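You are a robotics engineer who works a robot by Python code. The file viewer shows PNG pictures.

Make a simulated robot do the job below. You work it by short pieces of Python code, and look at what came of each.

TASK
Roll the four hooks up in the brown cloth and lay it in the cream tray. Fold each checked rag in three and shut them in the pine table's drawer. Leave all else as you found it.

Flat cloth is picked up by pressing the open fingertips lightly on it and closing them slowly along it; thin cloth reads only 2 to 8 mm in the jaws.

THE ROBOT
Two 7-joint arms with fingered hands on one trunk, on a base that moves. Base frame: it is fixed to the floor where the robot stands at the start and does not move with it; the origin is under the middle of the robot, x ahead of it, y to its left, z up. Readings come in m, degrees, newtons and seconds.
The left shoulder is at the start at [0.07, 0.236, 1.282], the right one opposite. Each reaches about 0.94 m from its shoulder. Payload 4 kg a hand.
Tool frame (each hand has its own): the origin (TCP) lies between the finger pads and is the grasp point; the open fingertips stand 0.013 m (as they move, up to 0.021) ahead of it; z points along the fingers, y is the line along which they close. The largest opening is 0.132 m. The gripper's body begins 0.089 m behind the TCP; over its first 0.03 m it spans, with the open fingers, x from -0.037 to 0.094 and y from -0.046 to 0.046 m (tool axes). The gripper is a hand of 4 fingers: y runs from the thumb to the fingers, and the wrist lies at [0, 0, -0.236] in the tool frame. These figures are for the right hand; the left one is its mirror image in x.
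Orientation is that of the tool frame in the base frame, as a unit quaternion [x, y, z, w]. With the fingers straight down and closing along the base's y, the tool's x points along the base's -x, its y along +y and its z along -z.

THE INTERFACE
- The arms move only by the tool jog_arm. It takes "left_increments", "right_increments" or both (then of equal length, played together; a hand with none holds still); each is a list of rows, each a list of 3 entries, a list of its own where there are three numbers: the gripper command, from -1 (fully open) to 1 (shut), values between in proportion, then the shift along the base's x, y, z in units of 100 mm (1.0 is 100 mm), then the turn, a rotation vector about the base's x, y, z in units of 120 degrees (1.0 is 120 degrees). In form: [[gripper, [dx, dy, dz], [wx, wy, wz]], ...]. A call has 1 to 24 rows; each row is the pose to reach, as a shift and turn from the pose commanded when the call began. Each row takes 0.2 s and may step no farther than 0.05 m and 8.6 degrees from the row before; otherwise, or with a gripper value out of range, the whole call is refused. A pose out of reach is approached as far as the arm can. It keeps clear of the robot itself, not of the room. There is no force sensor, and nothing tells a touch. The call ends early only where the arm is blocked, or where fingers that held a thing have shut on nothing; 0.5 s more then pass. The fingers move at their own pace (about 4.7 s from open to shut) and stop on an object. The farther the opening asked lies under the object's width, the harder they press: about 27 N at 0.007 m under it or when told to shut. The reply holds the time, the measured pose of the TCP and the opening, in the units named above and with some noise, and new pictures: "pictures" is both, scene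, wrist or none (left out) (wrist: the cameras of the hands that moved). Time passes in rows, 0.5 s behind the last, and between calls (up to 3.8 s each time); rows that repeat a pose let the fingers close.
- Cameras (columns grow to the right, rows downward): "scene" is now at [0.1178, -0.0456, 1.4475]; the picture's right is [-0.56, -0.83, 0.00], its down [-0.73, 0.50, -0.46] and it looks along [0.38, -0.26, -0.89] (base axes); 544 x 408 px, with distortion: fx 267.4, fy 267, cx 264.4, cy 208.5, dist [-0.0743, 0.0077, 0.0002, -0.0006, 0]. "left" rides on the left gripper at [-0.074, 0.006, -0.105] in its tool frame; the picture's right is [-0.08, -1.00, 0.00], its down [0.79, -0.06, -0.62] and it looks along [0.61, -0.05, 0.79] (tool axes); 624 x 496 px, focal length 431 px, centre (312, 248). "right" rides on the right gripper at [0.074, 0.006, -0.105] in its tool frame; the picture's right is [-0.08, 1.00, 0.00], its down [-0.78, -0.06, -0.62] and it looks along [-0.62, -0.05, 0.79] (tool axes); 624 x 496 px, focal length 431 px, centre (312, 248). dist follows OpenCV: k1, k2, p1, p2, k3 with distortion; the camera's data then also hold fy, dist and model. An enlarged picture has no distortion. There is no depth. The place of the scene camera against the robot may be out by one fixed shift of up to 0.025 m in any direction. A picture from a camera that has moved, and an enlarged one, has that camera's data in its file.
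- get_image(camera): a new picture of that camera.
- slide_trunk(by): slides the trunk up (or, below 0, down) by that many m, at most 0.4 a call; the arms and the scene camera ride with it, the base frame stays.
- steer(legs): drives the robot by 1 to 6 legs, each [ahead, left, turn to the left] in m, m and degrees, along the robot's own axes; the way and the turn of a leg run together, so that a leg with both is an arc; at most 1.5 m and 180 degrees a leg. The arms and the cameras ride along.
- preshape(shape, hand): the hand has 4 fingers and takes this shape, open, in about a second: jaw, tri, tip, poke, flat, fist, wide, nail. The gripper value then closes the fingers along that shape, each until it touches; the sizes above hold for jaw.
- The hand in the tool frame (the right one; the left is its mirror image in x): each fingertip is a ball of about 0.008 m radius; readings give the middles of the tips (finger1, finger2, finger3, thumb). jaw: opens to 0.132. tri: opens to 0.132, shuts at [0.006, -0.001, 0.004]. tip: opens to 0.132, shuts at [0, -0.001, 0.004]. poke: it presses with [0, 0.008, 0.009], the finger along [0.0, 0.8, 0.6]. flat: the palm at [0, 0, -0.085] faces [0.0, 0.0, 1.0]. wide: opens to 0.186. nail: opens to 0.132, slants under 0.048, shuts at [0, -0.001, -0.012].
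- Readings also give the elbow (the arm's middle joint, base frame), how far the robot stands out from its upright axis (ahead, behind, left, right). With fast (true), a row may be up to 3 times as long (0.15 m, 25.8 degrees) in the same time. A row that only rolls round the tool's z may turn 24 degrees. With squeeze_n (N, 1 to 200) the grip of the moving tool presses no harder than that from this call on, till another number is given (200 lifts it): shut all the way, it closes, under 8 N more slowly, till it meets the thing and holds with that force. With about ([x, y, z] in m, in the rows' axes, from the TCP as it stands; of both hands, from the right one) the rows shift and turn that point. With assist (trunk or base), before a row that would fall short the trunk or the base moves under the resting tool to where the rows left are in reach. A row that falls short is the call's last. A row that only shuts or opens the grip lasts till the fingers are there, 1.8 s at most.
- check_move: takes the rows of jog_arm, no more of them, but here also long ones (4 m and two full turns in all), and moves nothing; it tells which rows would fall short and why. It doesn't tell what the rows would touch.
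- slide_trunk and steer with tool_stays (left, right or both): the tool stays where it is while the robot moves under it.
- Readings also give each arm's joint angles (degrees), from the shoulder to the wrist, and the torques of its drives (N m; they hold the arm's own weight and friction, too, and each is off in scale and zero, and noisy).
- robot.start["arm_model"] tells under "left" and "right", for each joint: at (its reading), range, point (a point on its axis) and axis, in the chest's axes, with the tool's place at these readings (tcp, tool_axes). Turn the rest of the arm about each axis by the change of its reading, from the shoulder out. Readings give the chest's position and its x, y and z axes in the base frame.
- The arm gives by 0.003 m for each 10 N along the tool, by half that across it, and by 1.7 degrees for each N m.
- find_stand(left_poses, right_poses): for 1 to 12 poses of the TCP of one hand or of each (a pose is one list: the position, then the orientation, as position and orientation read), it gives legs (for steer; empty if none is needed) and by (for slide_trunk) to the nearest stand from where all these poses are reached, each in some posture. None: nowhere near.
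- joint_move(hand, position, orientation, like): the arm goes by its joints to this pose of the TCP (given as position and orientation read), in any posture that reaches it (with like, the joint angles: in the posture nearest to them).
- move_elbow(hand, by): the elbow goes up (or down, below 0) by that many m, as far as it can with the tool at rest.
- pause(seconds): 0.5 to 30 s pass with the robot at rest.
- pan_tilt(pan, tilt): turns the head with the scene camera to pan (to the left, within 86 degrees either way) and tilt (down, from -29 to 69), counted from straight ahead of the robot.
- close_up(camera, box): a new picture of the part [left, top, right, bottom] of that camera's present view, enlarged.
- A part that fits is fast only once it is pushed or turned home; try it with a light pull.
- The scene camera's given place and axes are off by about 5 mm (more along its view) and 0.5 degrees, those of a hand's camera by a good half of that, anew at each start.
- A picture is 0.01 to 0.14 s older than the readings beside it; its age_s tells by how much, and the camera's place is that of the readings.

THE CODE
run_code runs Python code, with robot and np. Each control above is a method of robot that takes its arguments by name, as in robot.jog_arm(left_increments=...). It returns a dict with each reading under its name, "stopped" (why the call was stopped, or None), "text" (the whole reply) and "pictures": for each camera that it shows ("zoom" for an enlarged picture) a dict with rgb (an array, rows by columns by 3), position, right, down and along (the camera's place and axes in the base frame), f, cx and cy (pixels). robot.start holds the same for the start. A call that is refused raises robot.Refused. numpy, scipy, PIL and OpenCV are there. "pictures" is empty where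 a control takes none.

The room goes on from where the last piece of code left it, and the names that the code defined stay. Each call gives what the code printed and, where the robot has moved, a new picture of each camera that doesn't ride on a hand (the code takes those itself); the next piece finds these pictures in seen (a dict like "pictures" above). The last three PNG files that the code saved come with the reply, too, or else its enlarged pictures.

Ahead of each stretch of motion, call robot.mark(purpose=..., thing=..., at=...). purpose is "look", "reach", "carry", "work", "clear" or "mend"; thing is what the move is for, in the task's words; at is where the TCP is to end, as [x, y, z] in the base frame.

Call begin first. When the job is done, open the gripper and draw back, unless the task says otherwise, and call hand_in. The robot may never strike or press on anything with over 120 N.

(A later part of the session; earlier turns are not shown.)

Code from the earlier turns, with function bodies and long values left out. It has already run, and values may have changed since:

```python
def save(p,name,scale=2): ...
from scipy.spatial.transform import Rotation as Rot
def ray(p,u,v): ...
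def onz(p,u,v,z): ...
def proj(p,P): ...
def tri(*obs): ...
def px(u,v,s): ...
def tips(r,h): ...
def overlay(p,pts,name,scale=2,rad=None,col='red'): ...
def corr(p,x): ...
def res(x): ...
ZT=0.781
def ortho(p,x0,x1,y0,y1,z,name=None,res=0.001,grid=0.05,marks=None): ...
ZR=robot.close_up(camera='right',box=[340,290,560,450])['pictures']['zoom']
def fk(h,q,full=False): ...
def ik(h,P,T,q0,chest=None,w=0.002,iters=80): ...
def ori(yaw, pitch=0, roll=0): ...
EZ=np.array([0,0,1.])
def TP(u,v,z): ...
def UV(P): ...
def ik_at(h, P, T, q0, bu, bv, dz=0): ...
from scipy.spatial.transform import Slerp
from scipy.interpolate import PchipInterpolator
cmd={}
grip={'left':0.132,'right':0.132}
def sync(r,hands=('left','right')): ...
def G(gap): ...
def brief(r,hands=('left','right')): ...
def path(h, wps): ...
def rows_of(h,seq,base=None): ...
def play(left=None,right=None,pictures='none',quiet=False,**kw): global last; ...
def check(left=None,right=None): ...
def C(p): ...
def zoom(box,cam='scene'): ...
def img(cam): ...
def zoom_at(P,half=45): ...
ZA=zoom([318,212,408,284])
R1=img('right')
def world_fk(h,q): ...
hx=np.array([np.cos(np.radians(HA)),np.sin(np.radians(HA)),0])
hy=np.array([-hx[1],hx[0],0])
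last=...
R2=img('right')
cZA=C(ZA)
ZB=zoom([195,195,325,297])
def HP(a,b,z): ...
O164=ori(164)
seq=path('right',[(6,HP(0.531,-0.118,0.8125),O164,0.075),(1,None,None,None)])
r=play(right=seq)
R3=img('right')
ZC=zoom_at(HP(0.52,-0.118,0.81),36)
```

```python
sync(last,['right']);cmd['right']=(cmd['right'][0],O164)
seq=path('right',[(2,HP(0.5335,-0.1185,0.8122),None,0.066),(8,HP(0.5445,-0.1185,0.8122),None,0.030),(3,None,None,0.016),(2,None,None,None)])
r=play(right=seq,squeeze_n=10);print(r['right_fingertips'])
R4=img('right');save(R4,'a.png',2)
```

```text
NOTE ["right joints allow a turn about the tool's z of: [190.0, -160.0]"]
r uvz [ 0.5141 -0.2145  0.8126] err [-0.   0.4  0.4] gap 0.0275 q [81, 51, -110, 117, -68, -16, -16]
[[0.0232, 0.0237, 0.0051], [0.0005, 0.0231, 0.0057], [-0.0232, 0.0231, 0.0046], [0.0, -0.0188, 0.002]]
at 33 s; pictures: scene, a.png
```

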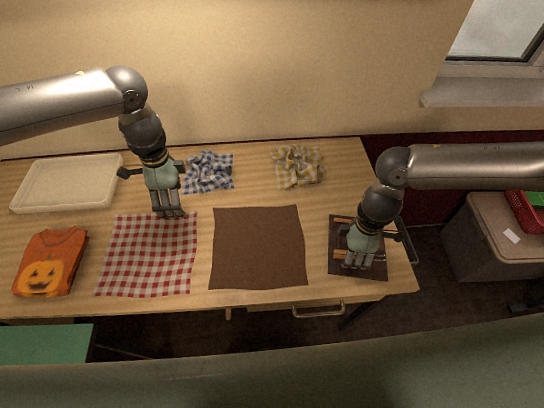

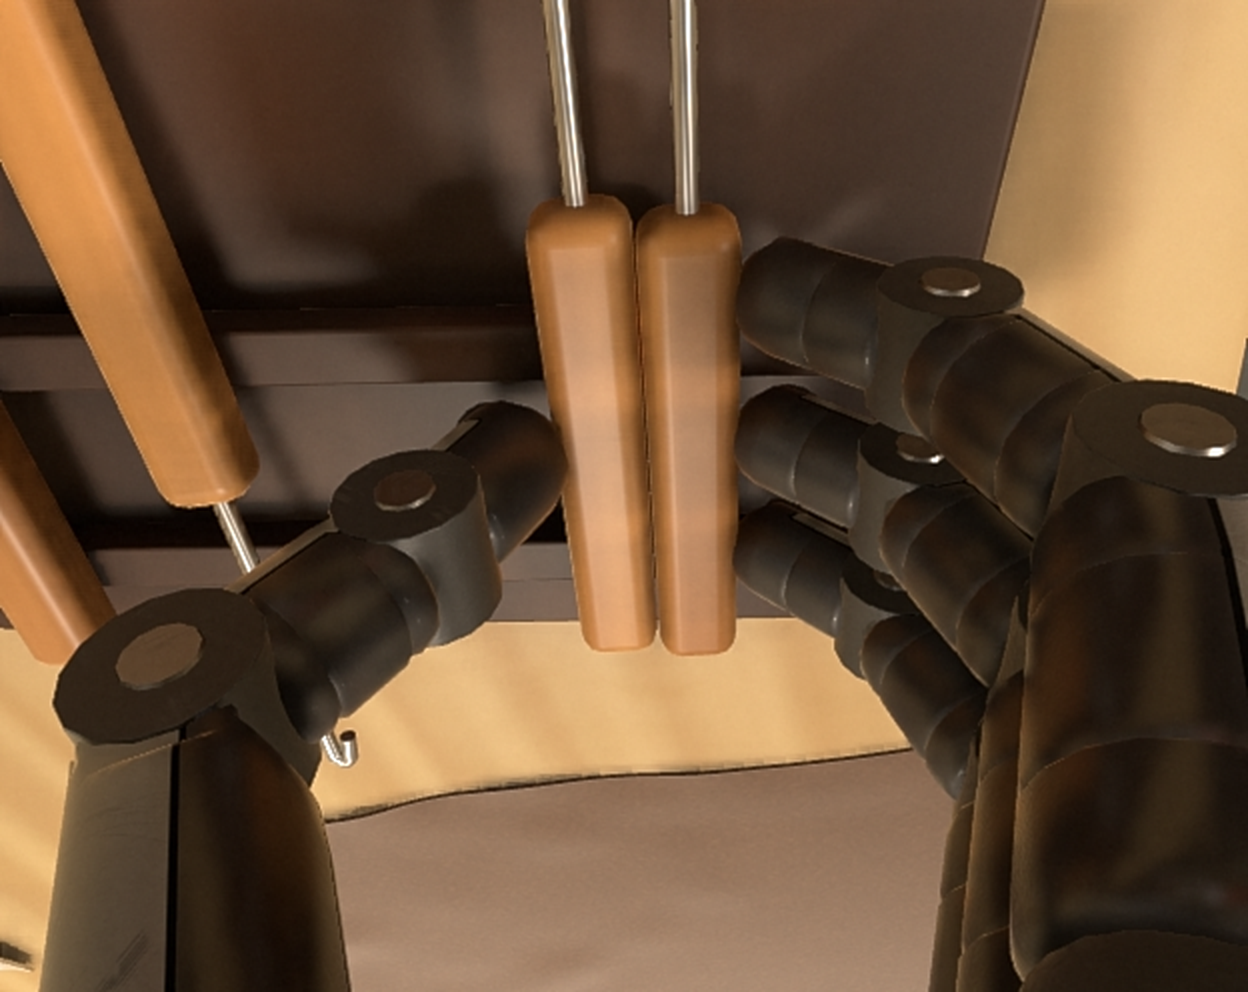

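```python
ZC0=0.786
cB=C(ZB)
BC={k:onz(cB,*px(*uv,2.5),ZC0) for k,uv in dict(FL=(210,126),FR=(1038,92),NR=(1167,902),NL=(160,951),FM=(630,117),NM=(665,952)).items()}
for k,v in BC.items(): print(k,v,UV(v))
BA=-7.2;bx=np.array([np.cos(np.radians(BA)),np.sin(np.radians(BA)),0]);by=np.array([-bx[1],bx[0],0])
bc=(BC['FL']+BC['FR']+BC['NR']+BC['NL'])/4;bc[2]=0
def BP(a,b,z): return bc+bx*a+by*b+EZ*z
def BUV(P): P=np.array(P)-bc;return np.array([P@bx,P@by,P[2]])
for k,v in BC.items(): print(k,BUV(v))
OB=ori(180+BA)
robot.mark(purpose='carry',thing='the two near hooks',at=list(BP(0.028,0.007,0.7995)))
p0=cmd['right'][0]
seq=path('right',[(3,p0+EZ*0.025+hy*0.005,None,None),(8,BP(0.020,-0.02,0.838),OB,None),(4,BP(0.028,0.007,0.808),OB,None),(3,BP(0.028,0.007,0.7998),OB,None)])
r=play(right=seq)
R5=img('right');save(R5,'a.png',2)
```

```text
FL [0.7274 0.0961 0.786 ] [0.7146 0.1666 0.786 ]
FR [ 0.6929 -0.162   0.786 ] [ 0.7054 -0.0936  0.786 ]
NR [ 0.4362 -0.1331  0.786 ] [ 0.4471 -0.0898  0.786 ]
NL [0.4703 0.1264 0.786 ] [0.4557 0.1717 0.786 ]
FM [ 0.7068 -0.034   0.786 ] [0.7068 0.0351 0.786 ]
NM [ 0.4467 -0.0022  0.786 ] [0.4448 0.0414 0.786 ]
FL [0.1303 0.1316 0.786 ]
FR [ 0.1283 -0.1288  0.786 ]
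NR [-0.1299 -0.1322  0.786 ]
NL [-0.1286  0.1295  0.786 ]
FM [ 0.1261 -0.0001  0.786 ]
NM [-0.1359 -0.0011  0.786 ]
NOTE ["right joints allow a turn about the tool's z of: [190.0, -180.0]"]
r uvz [0.6084 0.0444 0.799 ] err [-0.6 -0.5 -0.8] gap 0.0275 q [82, 5, -111, 80, -68, -4, -12]
at 39 s; pictures: scene, a.png
```

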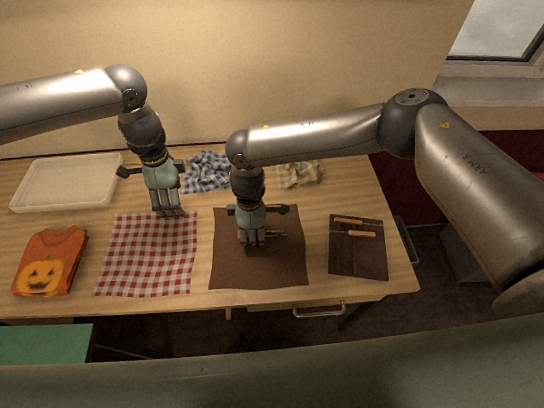

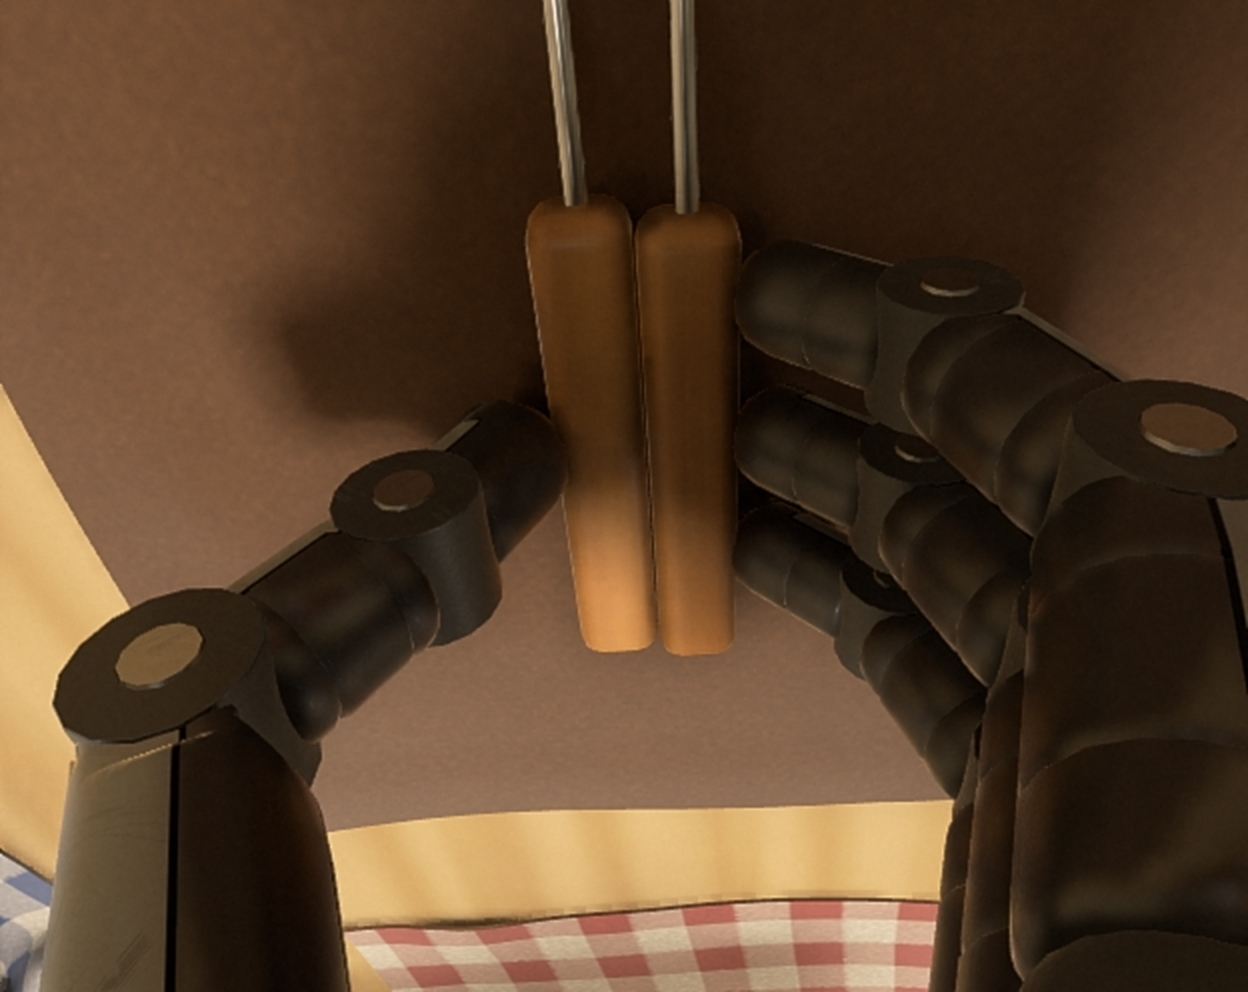

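```python
ZD=zoom_at(BP(0.028,-0.01,0.79),36);save(ZD,'a.png',2.5)
ZE=zoom([318,205,408,277]);save(ZE,'b.png',2.5)
ortho(C(ZE),0.42,0.64,-0.42,-0.18,0.807,'o2.png',res=0.00025,grid=0.02)
```

```text
at 42 s; pictures: a.png, b.png, o2.png
```

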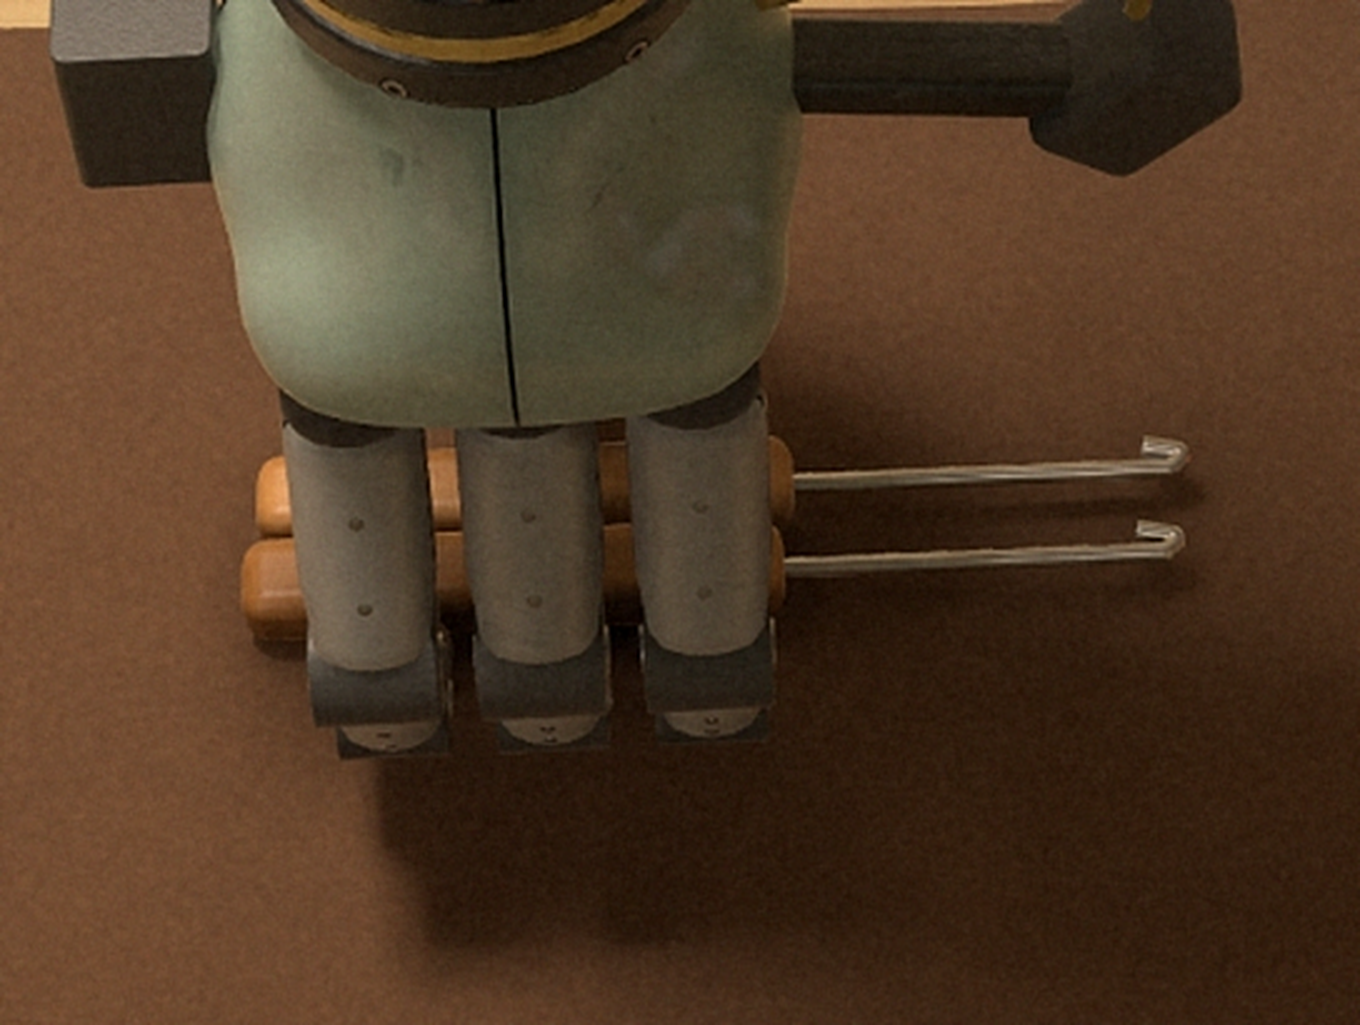

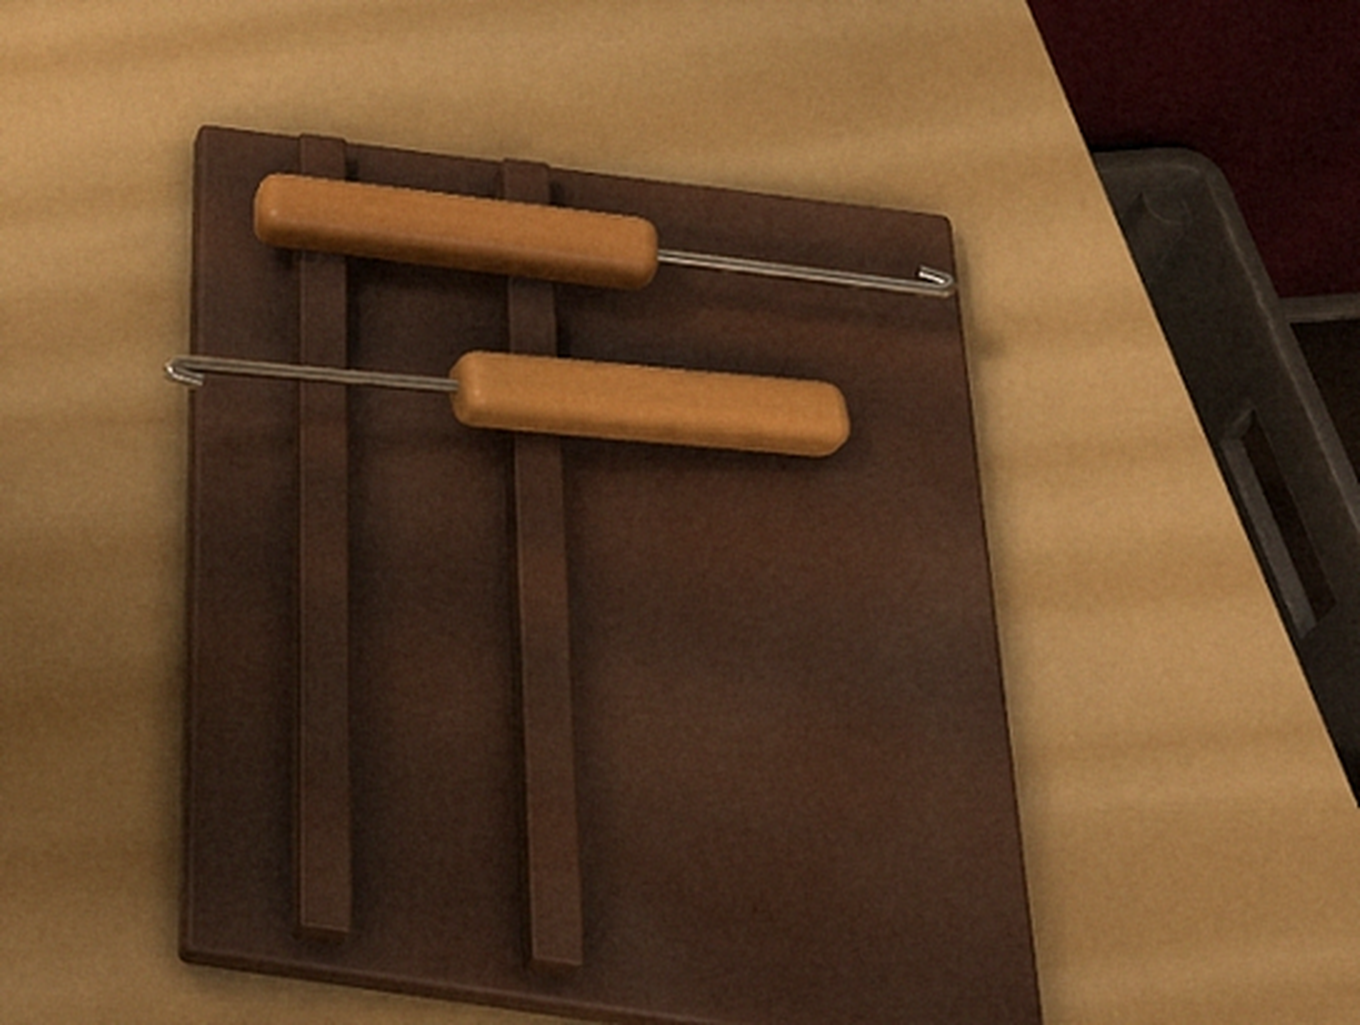

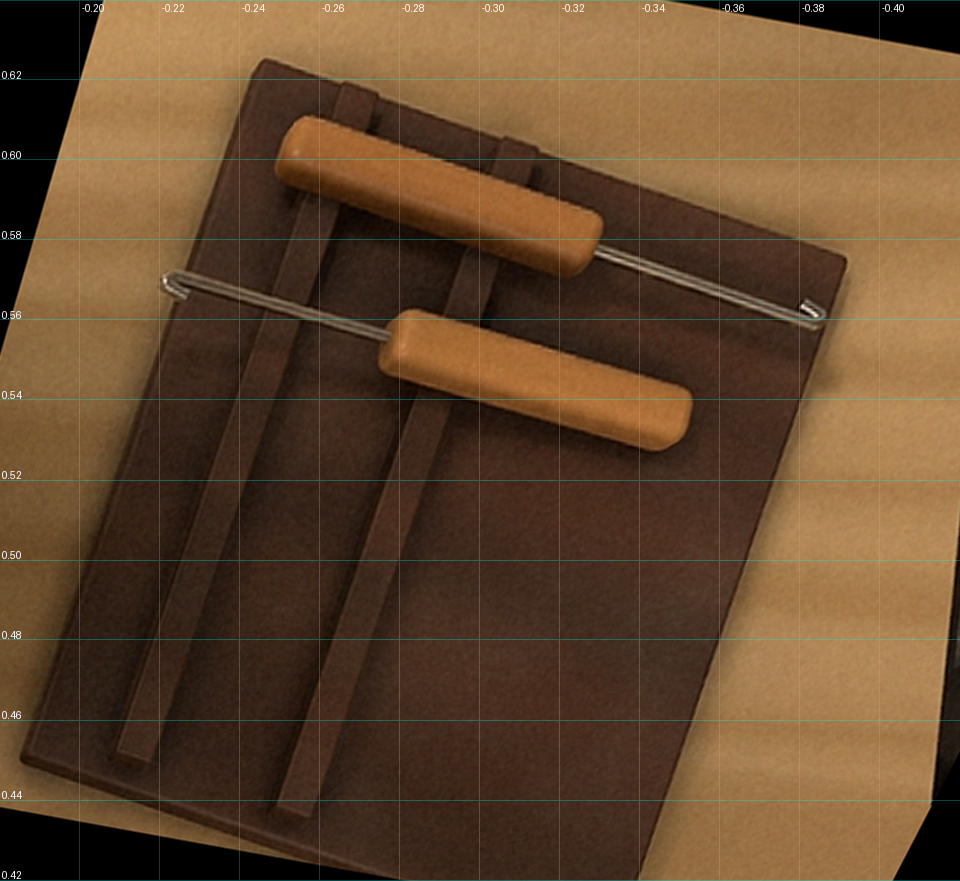

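```python
cE=C(ZE)
HA=-17.5;hx=np.array([np.cos(np.radians(HA)),np.sin(np.radians(HA)),0]);hy=np.array([-hx[1],hx[0],0])
def HUV(P): return np.array([P@hx,P@hy,P[2]])
pts={k:HUV(onz(cE,*px(u,v,2.5),z)) for k,(u,v,z) in dict(f4=(658,256,.807),t4=(945,290,.807),b4=(257,210,.807),f3=(458,385,.811),t3=(175,362,.819),b3=(845,422,.801),rail=(537,470,.7996),rail0=(556,962,.7996),rail1=(526,163,.7996)).items()}
for k,v in pts.items(): print(k,v)
a2=(pts['f4'][0]+pts['f3'][0])/2;b2=pts['rail'][1]-0.0125
O2=ori(180+HA)
robot.mark(purpose='clear',thing='the two near hooks',at=list(cmd['right'][0]+EZ*0.04))
p0=cmd['right'][0].copy();PAIR1=np.array(last['right_position'])
r=play(right=path('right',[(4,p0+EZ*0.001,None,0.040),(3,p0+EZ*0.035-by*0.005,None,0.052)]),squeeze_n=200,quiet=True)
robot.mark(purpose='reach',thing='the two far hooks',at=list(HP(a2,b2,0.8128)))
r=play(right=path('right',[(8,HP(a2,b2+0.012,0.852),O2,0.066),(5,HP(a2,b2,0.8165),O2,0.066)]))
R6=img('right');overlay(R6,tips(last,'right'),'a.png',2,0.008)
ZD=zoom_at(BP(0.028,-0.01,0.79),36);save(ZD,'b.png',2.5)
```

```text
f4 [ 0.6495 -0.14    0.807 ]
t4 [ 0.6485 -0.1979  0.807 ]
b4 [ 0.6506 -0.0578  0.807 ]
f3 [ 0.6112 -0.0964  0.811 ]
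t3 [ 0.6047 -0.0383  0.819 ]
b3 [ 0.6181 -0.1767  0.801 ]
rail [ 0.6    -0.1145  0.7996]
rail0 [ 0.4959 -0.112   0.7996]
rail1 [ 0.6743 -0.1164  0.7996]
NOTE ["right joints allow a turn about the tool's z of: [190.0, -180.0]"]
Traceback (most recent call last):
  File "code21", line 13, in <module>
    r=play(right=path('right',[(8,HP(a2,b2+0.012,0.852),O2,0.066),(5,HP(a2,b2,0.8165),O2,0.066)]))
  File "code11", line 32, in play
    assert d<0.0498 and a<8.55,(h,i,d,a)
           ^^^^^^^^^^^^^^^^^^^
AssertionError: ('right', 0, np.float64(0.054606196036604306), np.float64(1.2875))
at 50 s; pictures: scene
```

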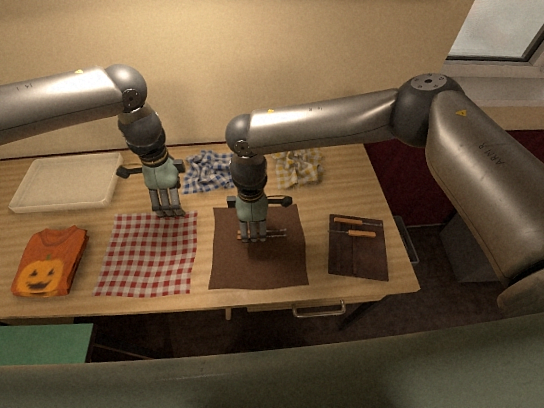

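```python
from scipy.interpolate import CubicHermiteSpline
def path(h,wps,start=None):
    P0,R0_,g0=(cmd[h][0],cmd[h][1],grip[h]) if start is None else start
    P=[P0];R=[R0_];g=[g0];t=[0]
    for n,p,r_,gp in wps:
        t.append(t[-1]+n);P.append(P[-1] if p is None else np.array(p,float));R.append(R[-1] if r_ is None else r_);g.append(g[-1] if gp is None else gp)
    ts=np.arange(1,t[-1]+1);P=np.array(P)
    D=PchipInterpolator(t,P).derivative()(t);D[0]=0.5*(P[1]-P[0])/(t[1]-t[0]);D[-1]=0.5*(P[-1]-P[-2])/(t[-1]-t[-2])
    Pp=CubicHermiteSpline(t,P,D)(ts);Rr=Slerp(t,Rot.from_matrix(np.array(R)))(ts).as_matrix();gg=np.interp(ts,t,g)
    return [(Pp[i],Rr[i],gg[i]) for i in range(len(ts))]
a2=0.631
r=play(right=path('right',[(10,HP(a2,b2+0.012,0.852),O2,0.066),(5,HP(a2,b2,0.8165),O2,0.066)]))
R6=img('right');overlay(R6,tips(last,'right'),'a.png',2,0.008)
ZD=zoom_at(BP(0.028,-0.01,0.79),36);save(ZD,'b.png',2.5)
```

```text
NOTE ["right joints allow a turn about the tool's z of: [200.0, -150.0]"]
r uvz [ 0.5911 -0.2551  0.8163] err [-0.2 -0.8 -0.2] gap 0.0655 q [87, 50, -114, 103, -65, -8, -26]
at 54 s; pictures: scene, a.png, b.png
```

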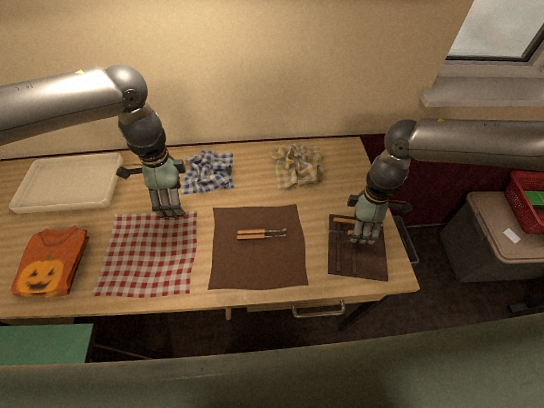

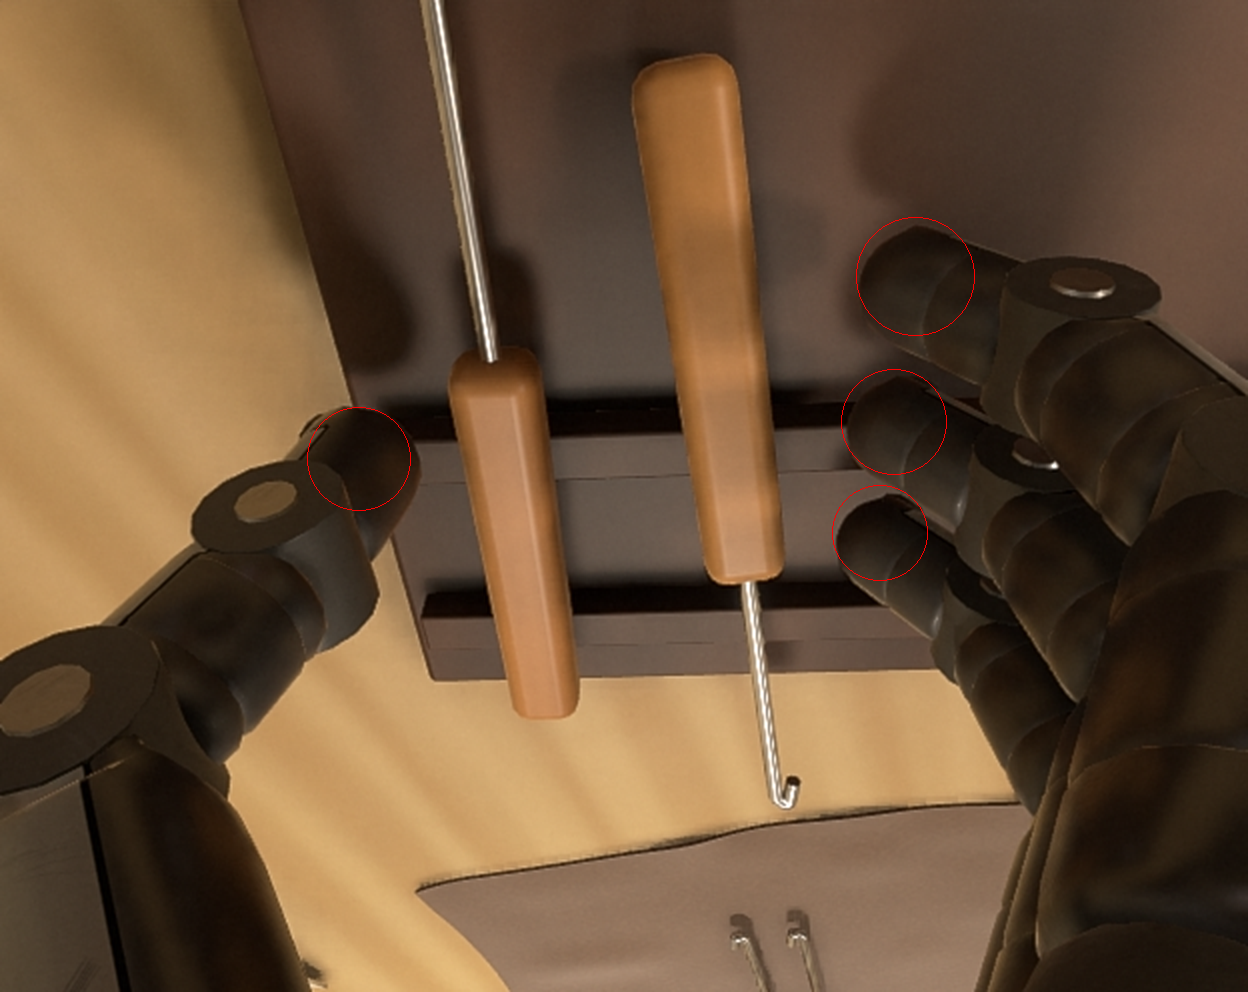

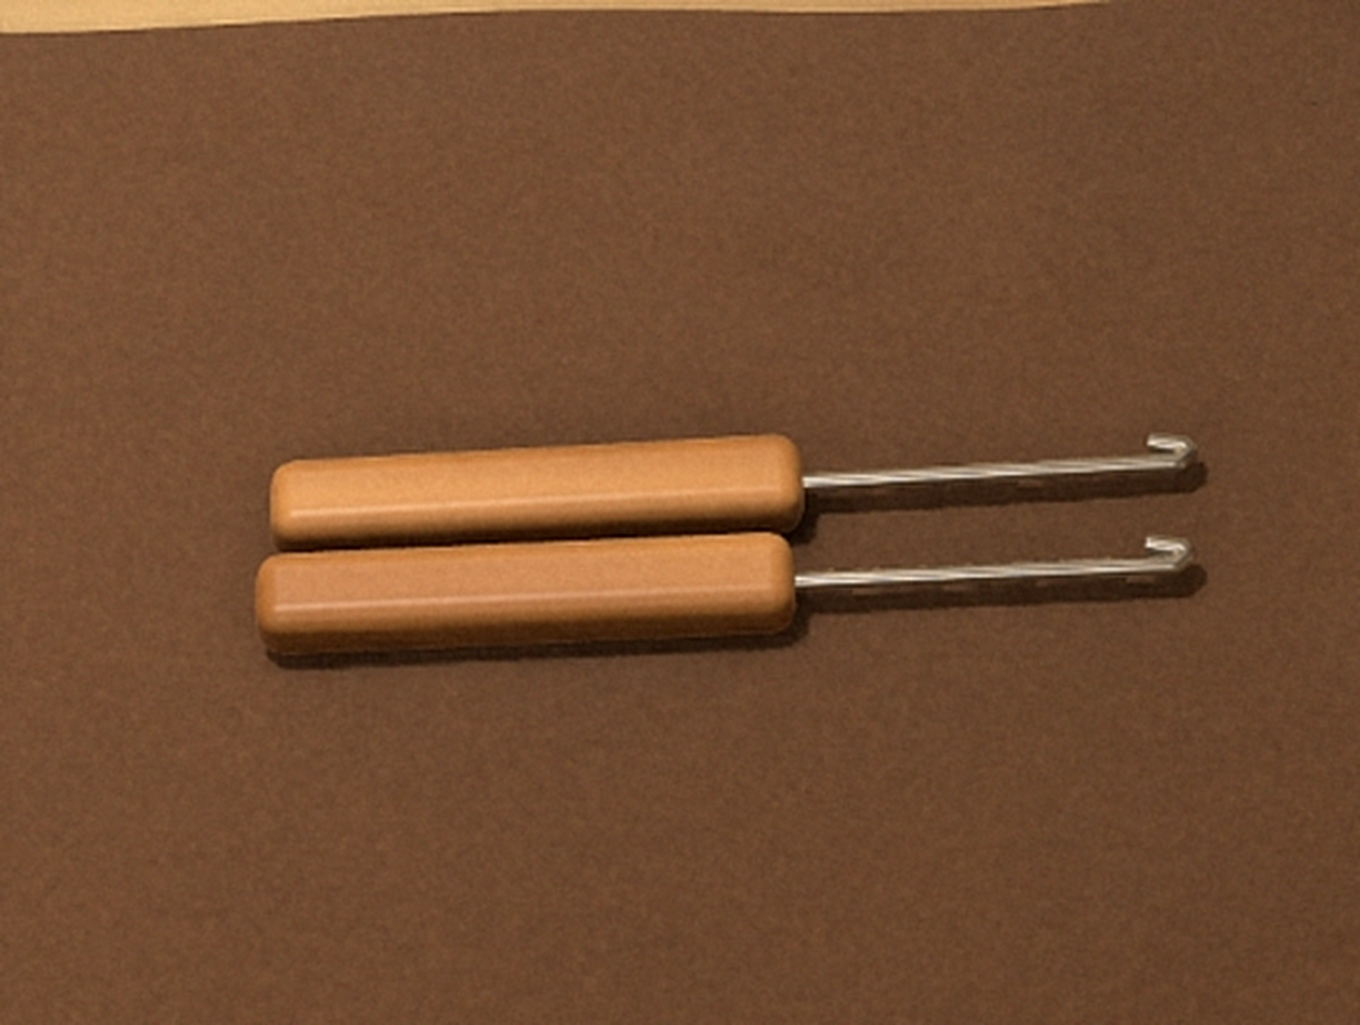

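```python
seq=path('right',[(2,HP(0.6315,b2,0.8132),None,0.060),(6,HP(0.641,b2,0.8130),None,0.031),(1,None,None,0.016),(1,None,None,None)])
r=play(right=seq,squeeze_n=10);print(r['right_fingertips'])
R7=img('right');save(R7,'a.png',2)
ZE2=zoom_at(HP(0.63,-0.12,0.81),36);save(ZE2,'b.png',2.5)
```

```text
NOTE ["right joints allow a turn about the tool's z of: [200.0, -150.0]"]
r uvz [ 0.6003 -0.2567  0.813 ] err [-0.7 -0.2  0. ] gap 0.0265 q [86, 49, -113, 100, -64, -7, -28]
[[0.0228, 0.0201, 0.0054], [0.0002, 0.0209, 0.0048], [-0.0227, 0.0222, 0.0046], [0.0002, -0.0212, 0.004]]
at 63 s; pictures: scene, a.png, b.png
```

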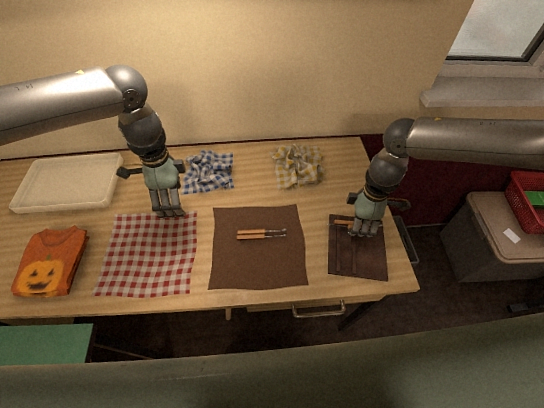

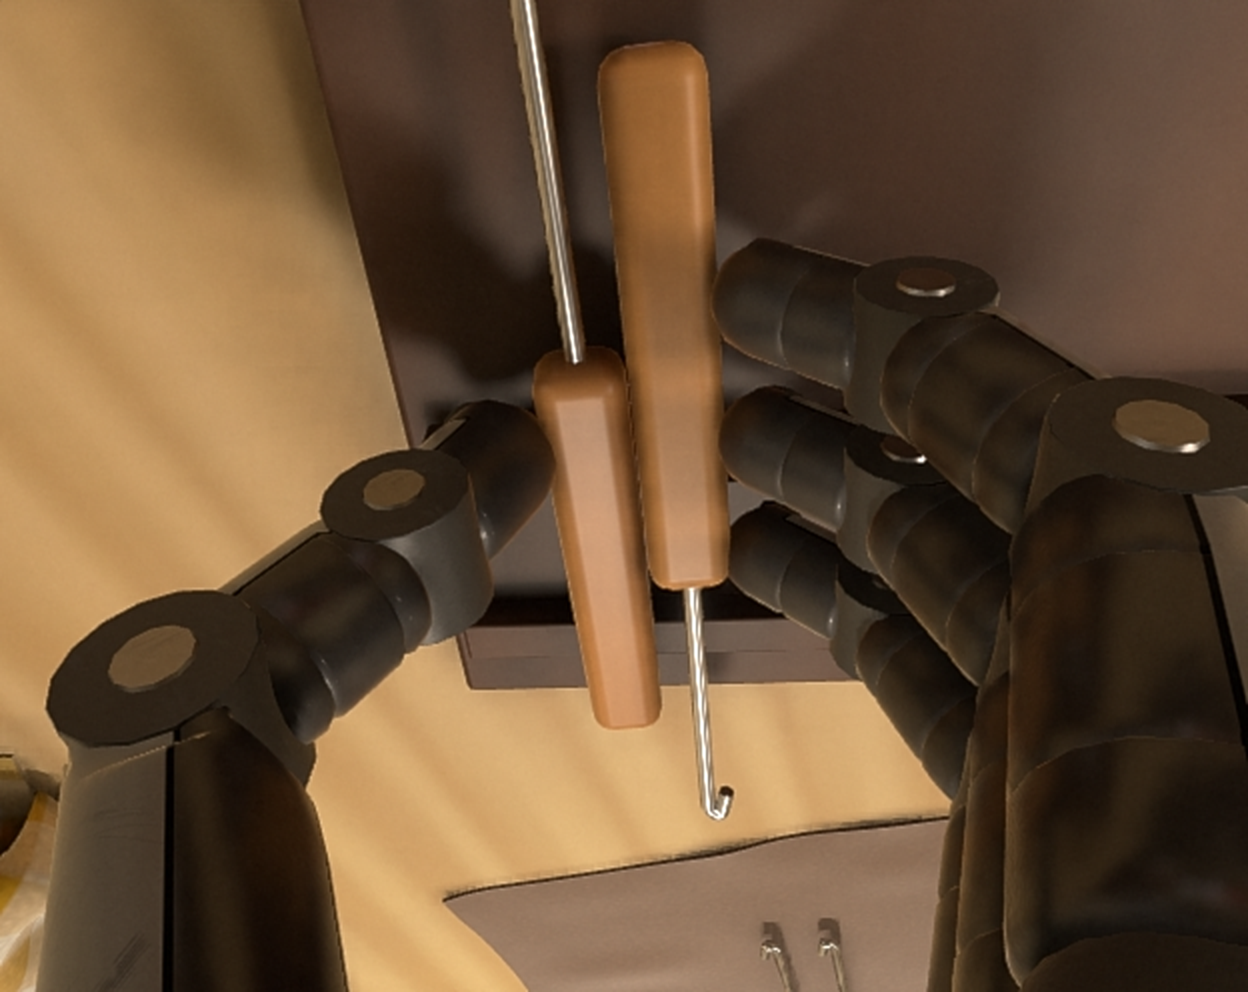

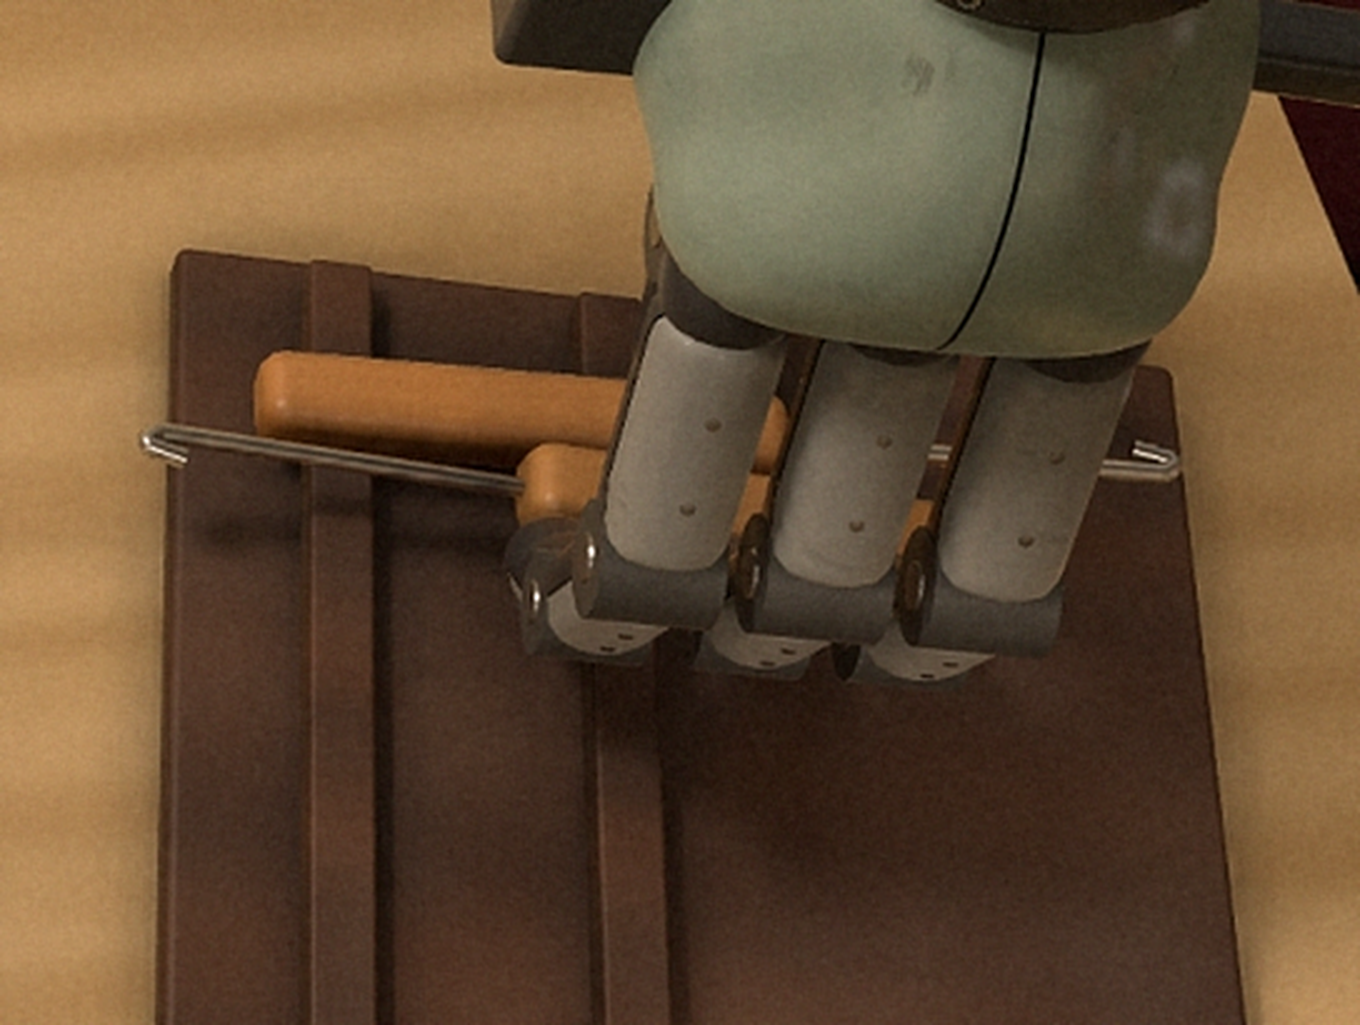

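```python
cD=C(ZD)
q={k:BUV(onz(cD,*px(u,v,2.5),0.7928)) for k,(u,v) in dict(f2=(803,483),t2=(1185,462),f1=(795,581),t1=(1183,565),b2=(272,503),b1=(258,603)).items()}
for k,v in q.items(): print(k,v)
print('PAIR1',BUV(PAIR1))
# where the held pair lies in the hand
Rh=Rot.from_quat(last['right_orientation']).as_matrix();Ph=np.array(last['right_position'])
for k,(u,v,z) in dict(f4=(575,362,.807),s4=(523,5,.807),f3=(692,588,.811)).items(): print(k,Rh.T@(onz(R7,*px(u,v,2),z)-Ph))
Rh1=ori(164);
for k,(u,v,z) in dict(f2=(574,206,.807),s2=(555,5,.807),f1=(686,213,.807),s1=(682,5,.807)).items(): print(k,Rh1.T@(onz(R4,*px(u,v,2),z)-HP(0,0,0)-np.array(R4['position'])+Rh1@np.array([0.074,0.006,-0.105])))
```

```text
f2 [ 0.0317 -0.0283  0.7928]
t2 [ 0.032  -0.0872  0.7928]
f1 [ 0.0148 -0.0262  0.7928]
t1 [ 0.0142 -0.0852  0.7928]
b2 [0.0327 0.0531 0.7928]
b1 [0.0156 0.0552 0.7928]
PAIR1 [0.0275 0.0064 0.799 ]
f4 [ 0.0126 -0.006   0.006 ]
s4 [ 0.0588 -0.0067  0.0059]
f3 [-0.0307  0.0097  0.002 ]
f2 [ 0.0352 -0.0028  0.0059]
s2 [ 0.0581 -0.0023  0.0059]
f1 [0.0332 0.0117 0.0059]
s1 [0.057  0.012  0.0059]
at 63 s; pictures: none, as the robot has not moved
```

```python
OB2=ori(180+BA-2)
robot.mark(purpose='carry',thing='the two far hooks',at=list(BP(0.025,0.002,0.8145)))
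p0=cmd['right'][0]
seq=path('right',[(3,p0+EZ*0.028+hy*0.004,None,None),(10,BP(0.025,-0.015,0.846),OB2,None),(3,BP(0.025,0.002,0.825),OB2,None),(3,BP(0.025,0.002,0.8150),OB2,None)])
r=play(right=seq)
R8=img('right');save(R8,'a.png',2)
ZD2=zoom_at(BP(0.028,-0.0,0.79),40);save(ZD2,'b.png',2.5)
```

```text
NOTE ["right joints allow a turn about the tool's z of: [190.0, -180.0]"]
r uvz [0.6053 0.0399 0.8148] err [-0.5 -0.1 -0.2] gap 0.0265 q [83, 6, -108, 83, -71, -5, -9]
at 69 s; pictures: scene, a.png, b.png
```

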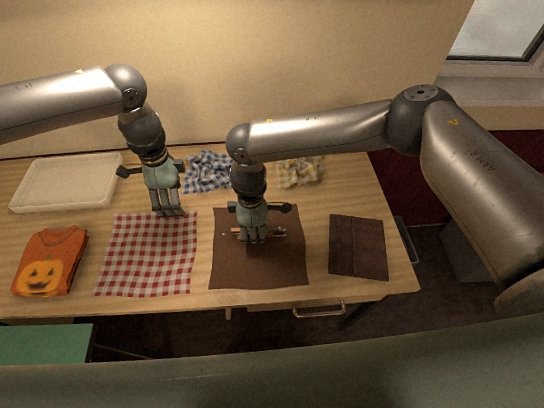

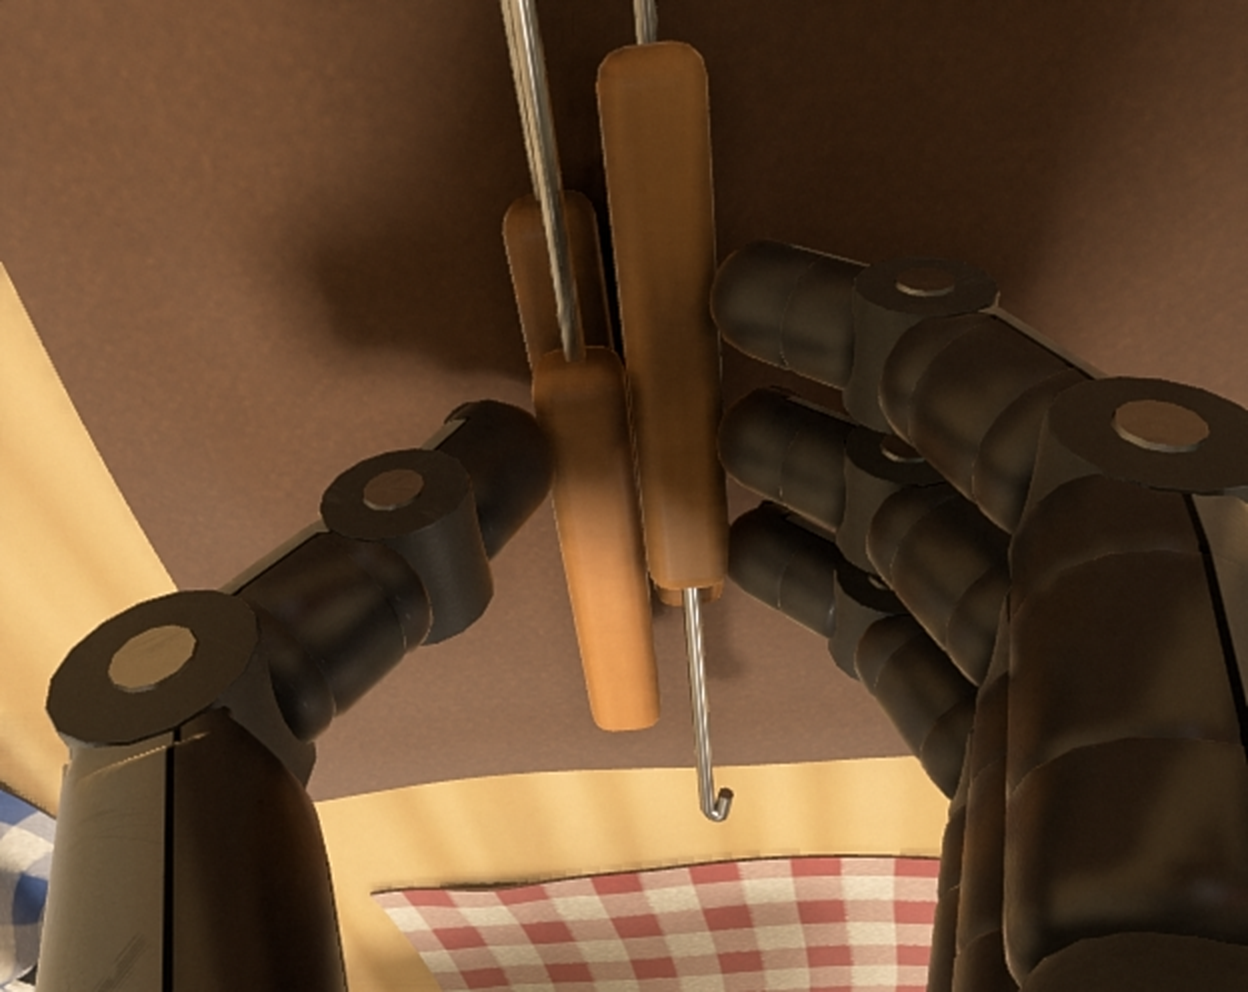

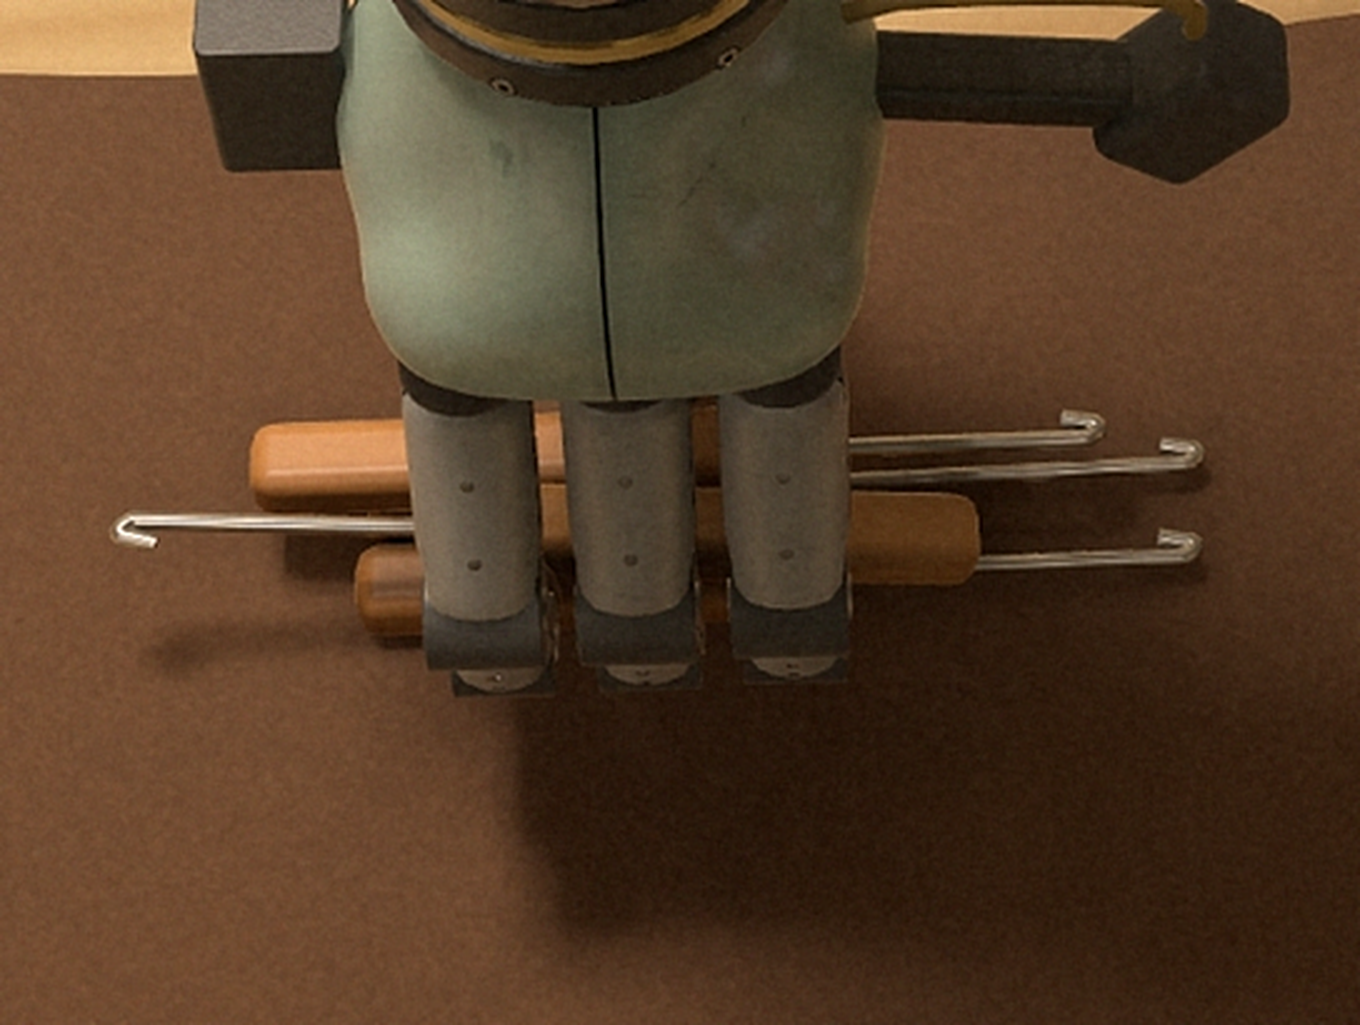

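```python
r=play(right=path('right',[(2,BP(0.025,0.002,0.8115),OB2,None)]))
R9=img('right');save(R9,'a.png',2)
print(r['right_fingertips'],r['right_joint torques'])
```

```text
NOTE ["right joints allow a turn about the tool's z of: [190.0, -180.0]"]
r uvz [0.6053 0.0395 0.8118] err [-0.5 -0.5  0.3] gap 0.0265 q [83, 6, -108, 82, -70, -5, -10]
[[0.0228, 0.0201, 0.0054], [0.0002, 0.0209, 0.0048], [-0.0227, 0.0208, 0.0055], [0.0002, -0.0212, 0.004]] [22.24, -0.95, 7.94, -0.16, -0.07, 0.01, 0.03]
at 72 s; pictures: scene, a.png
```

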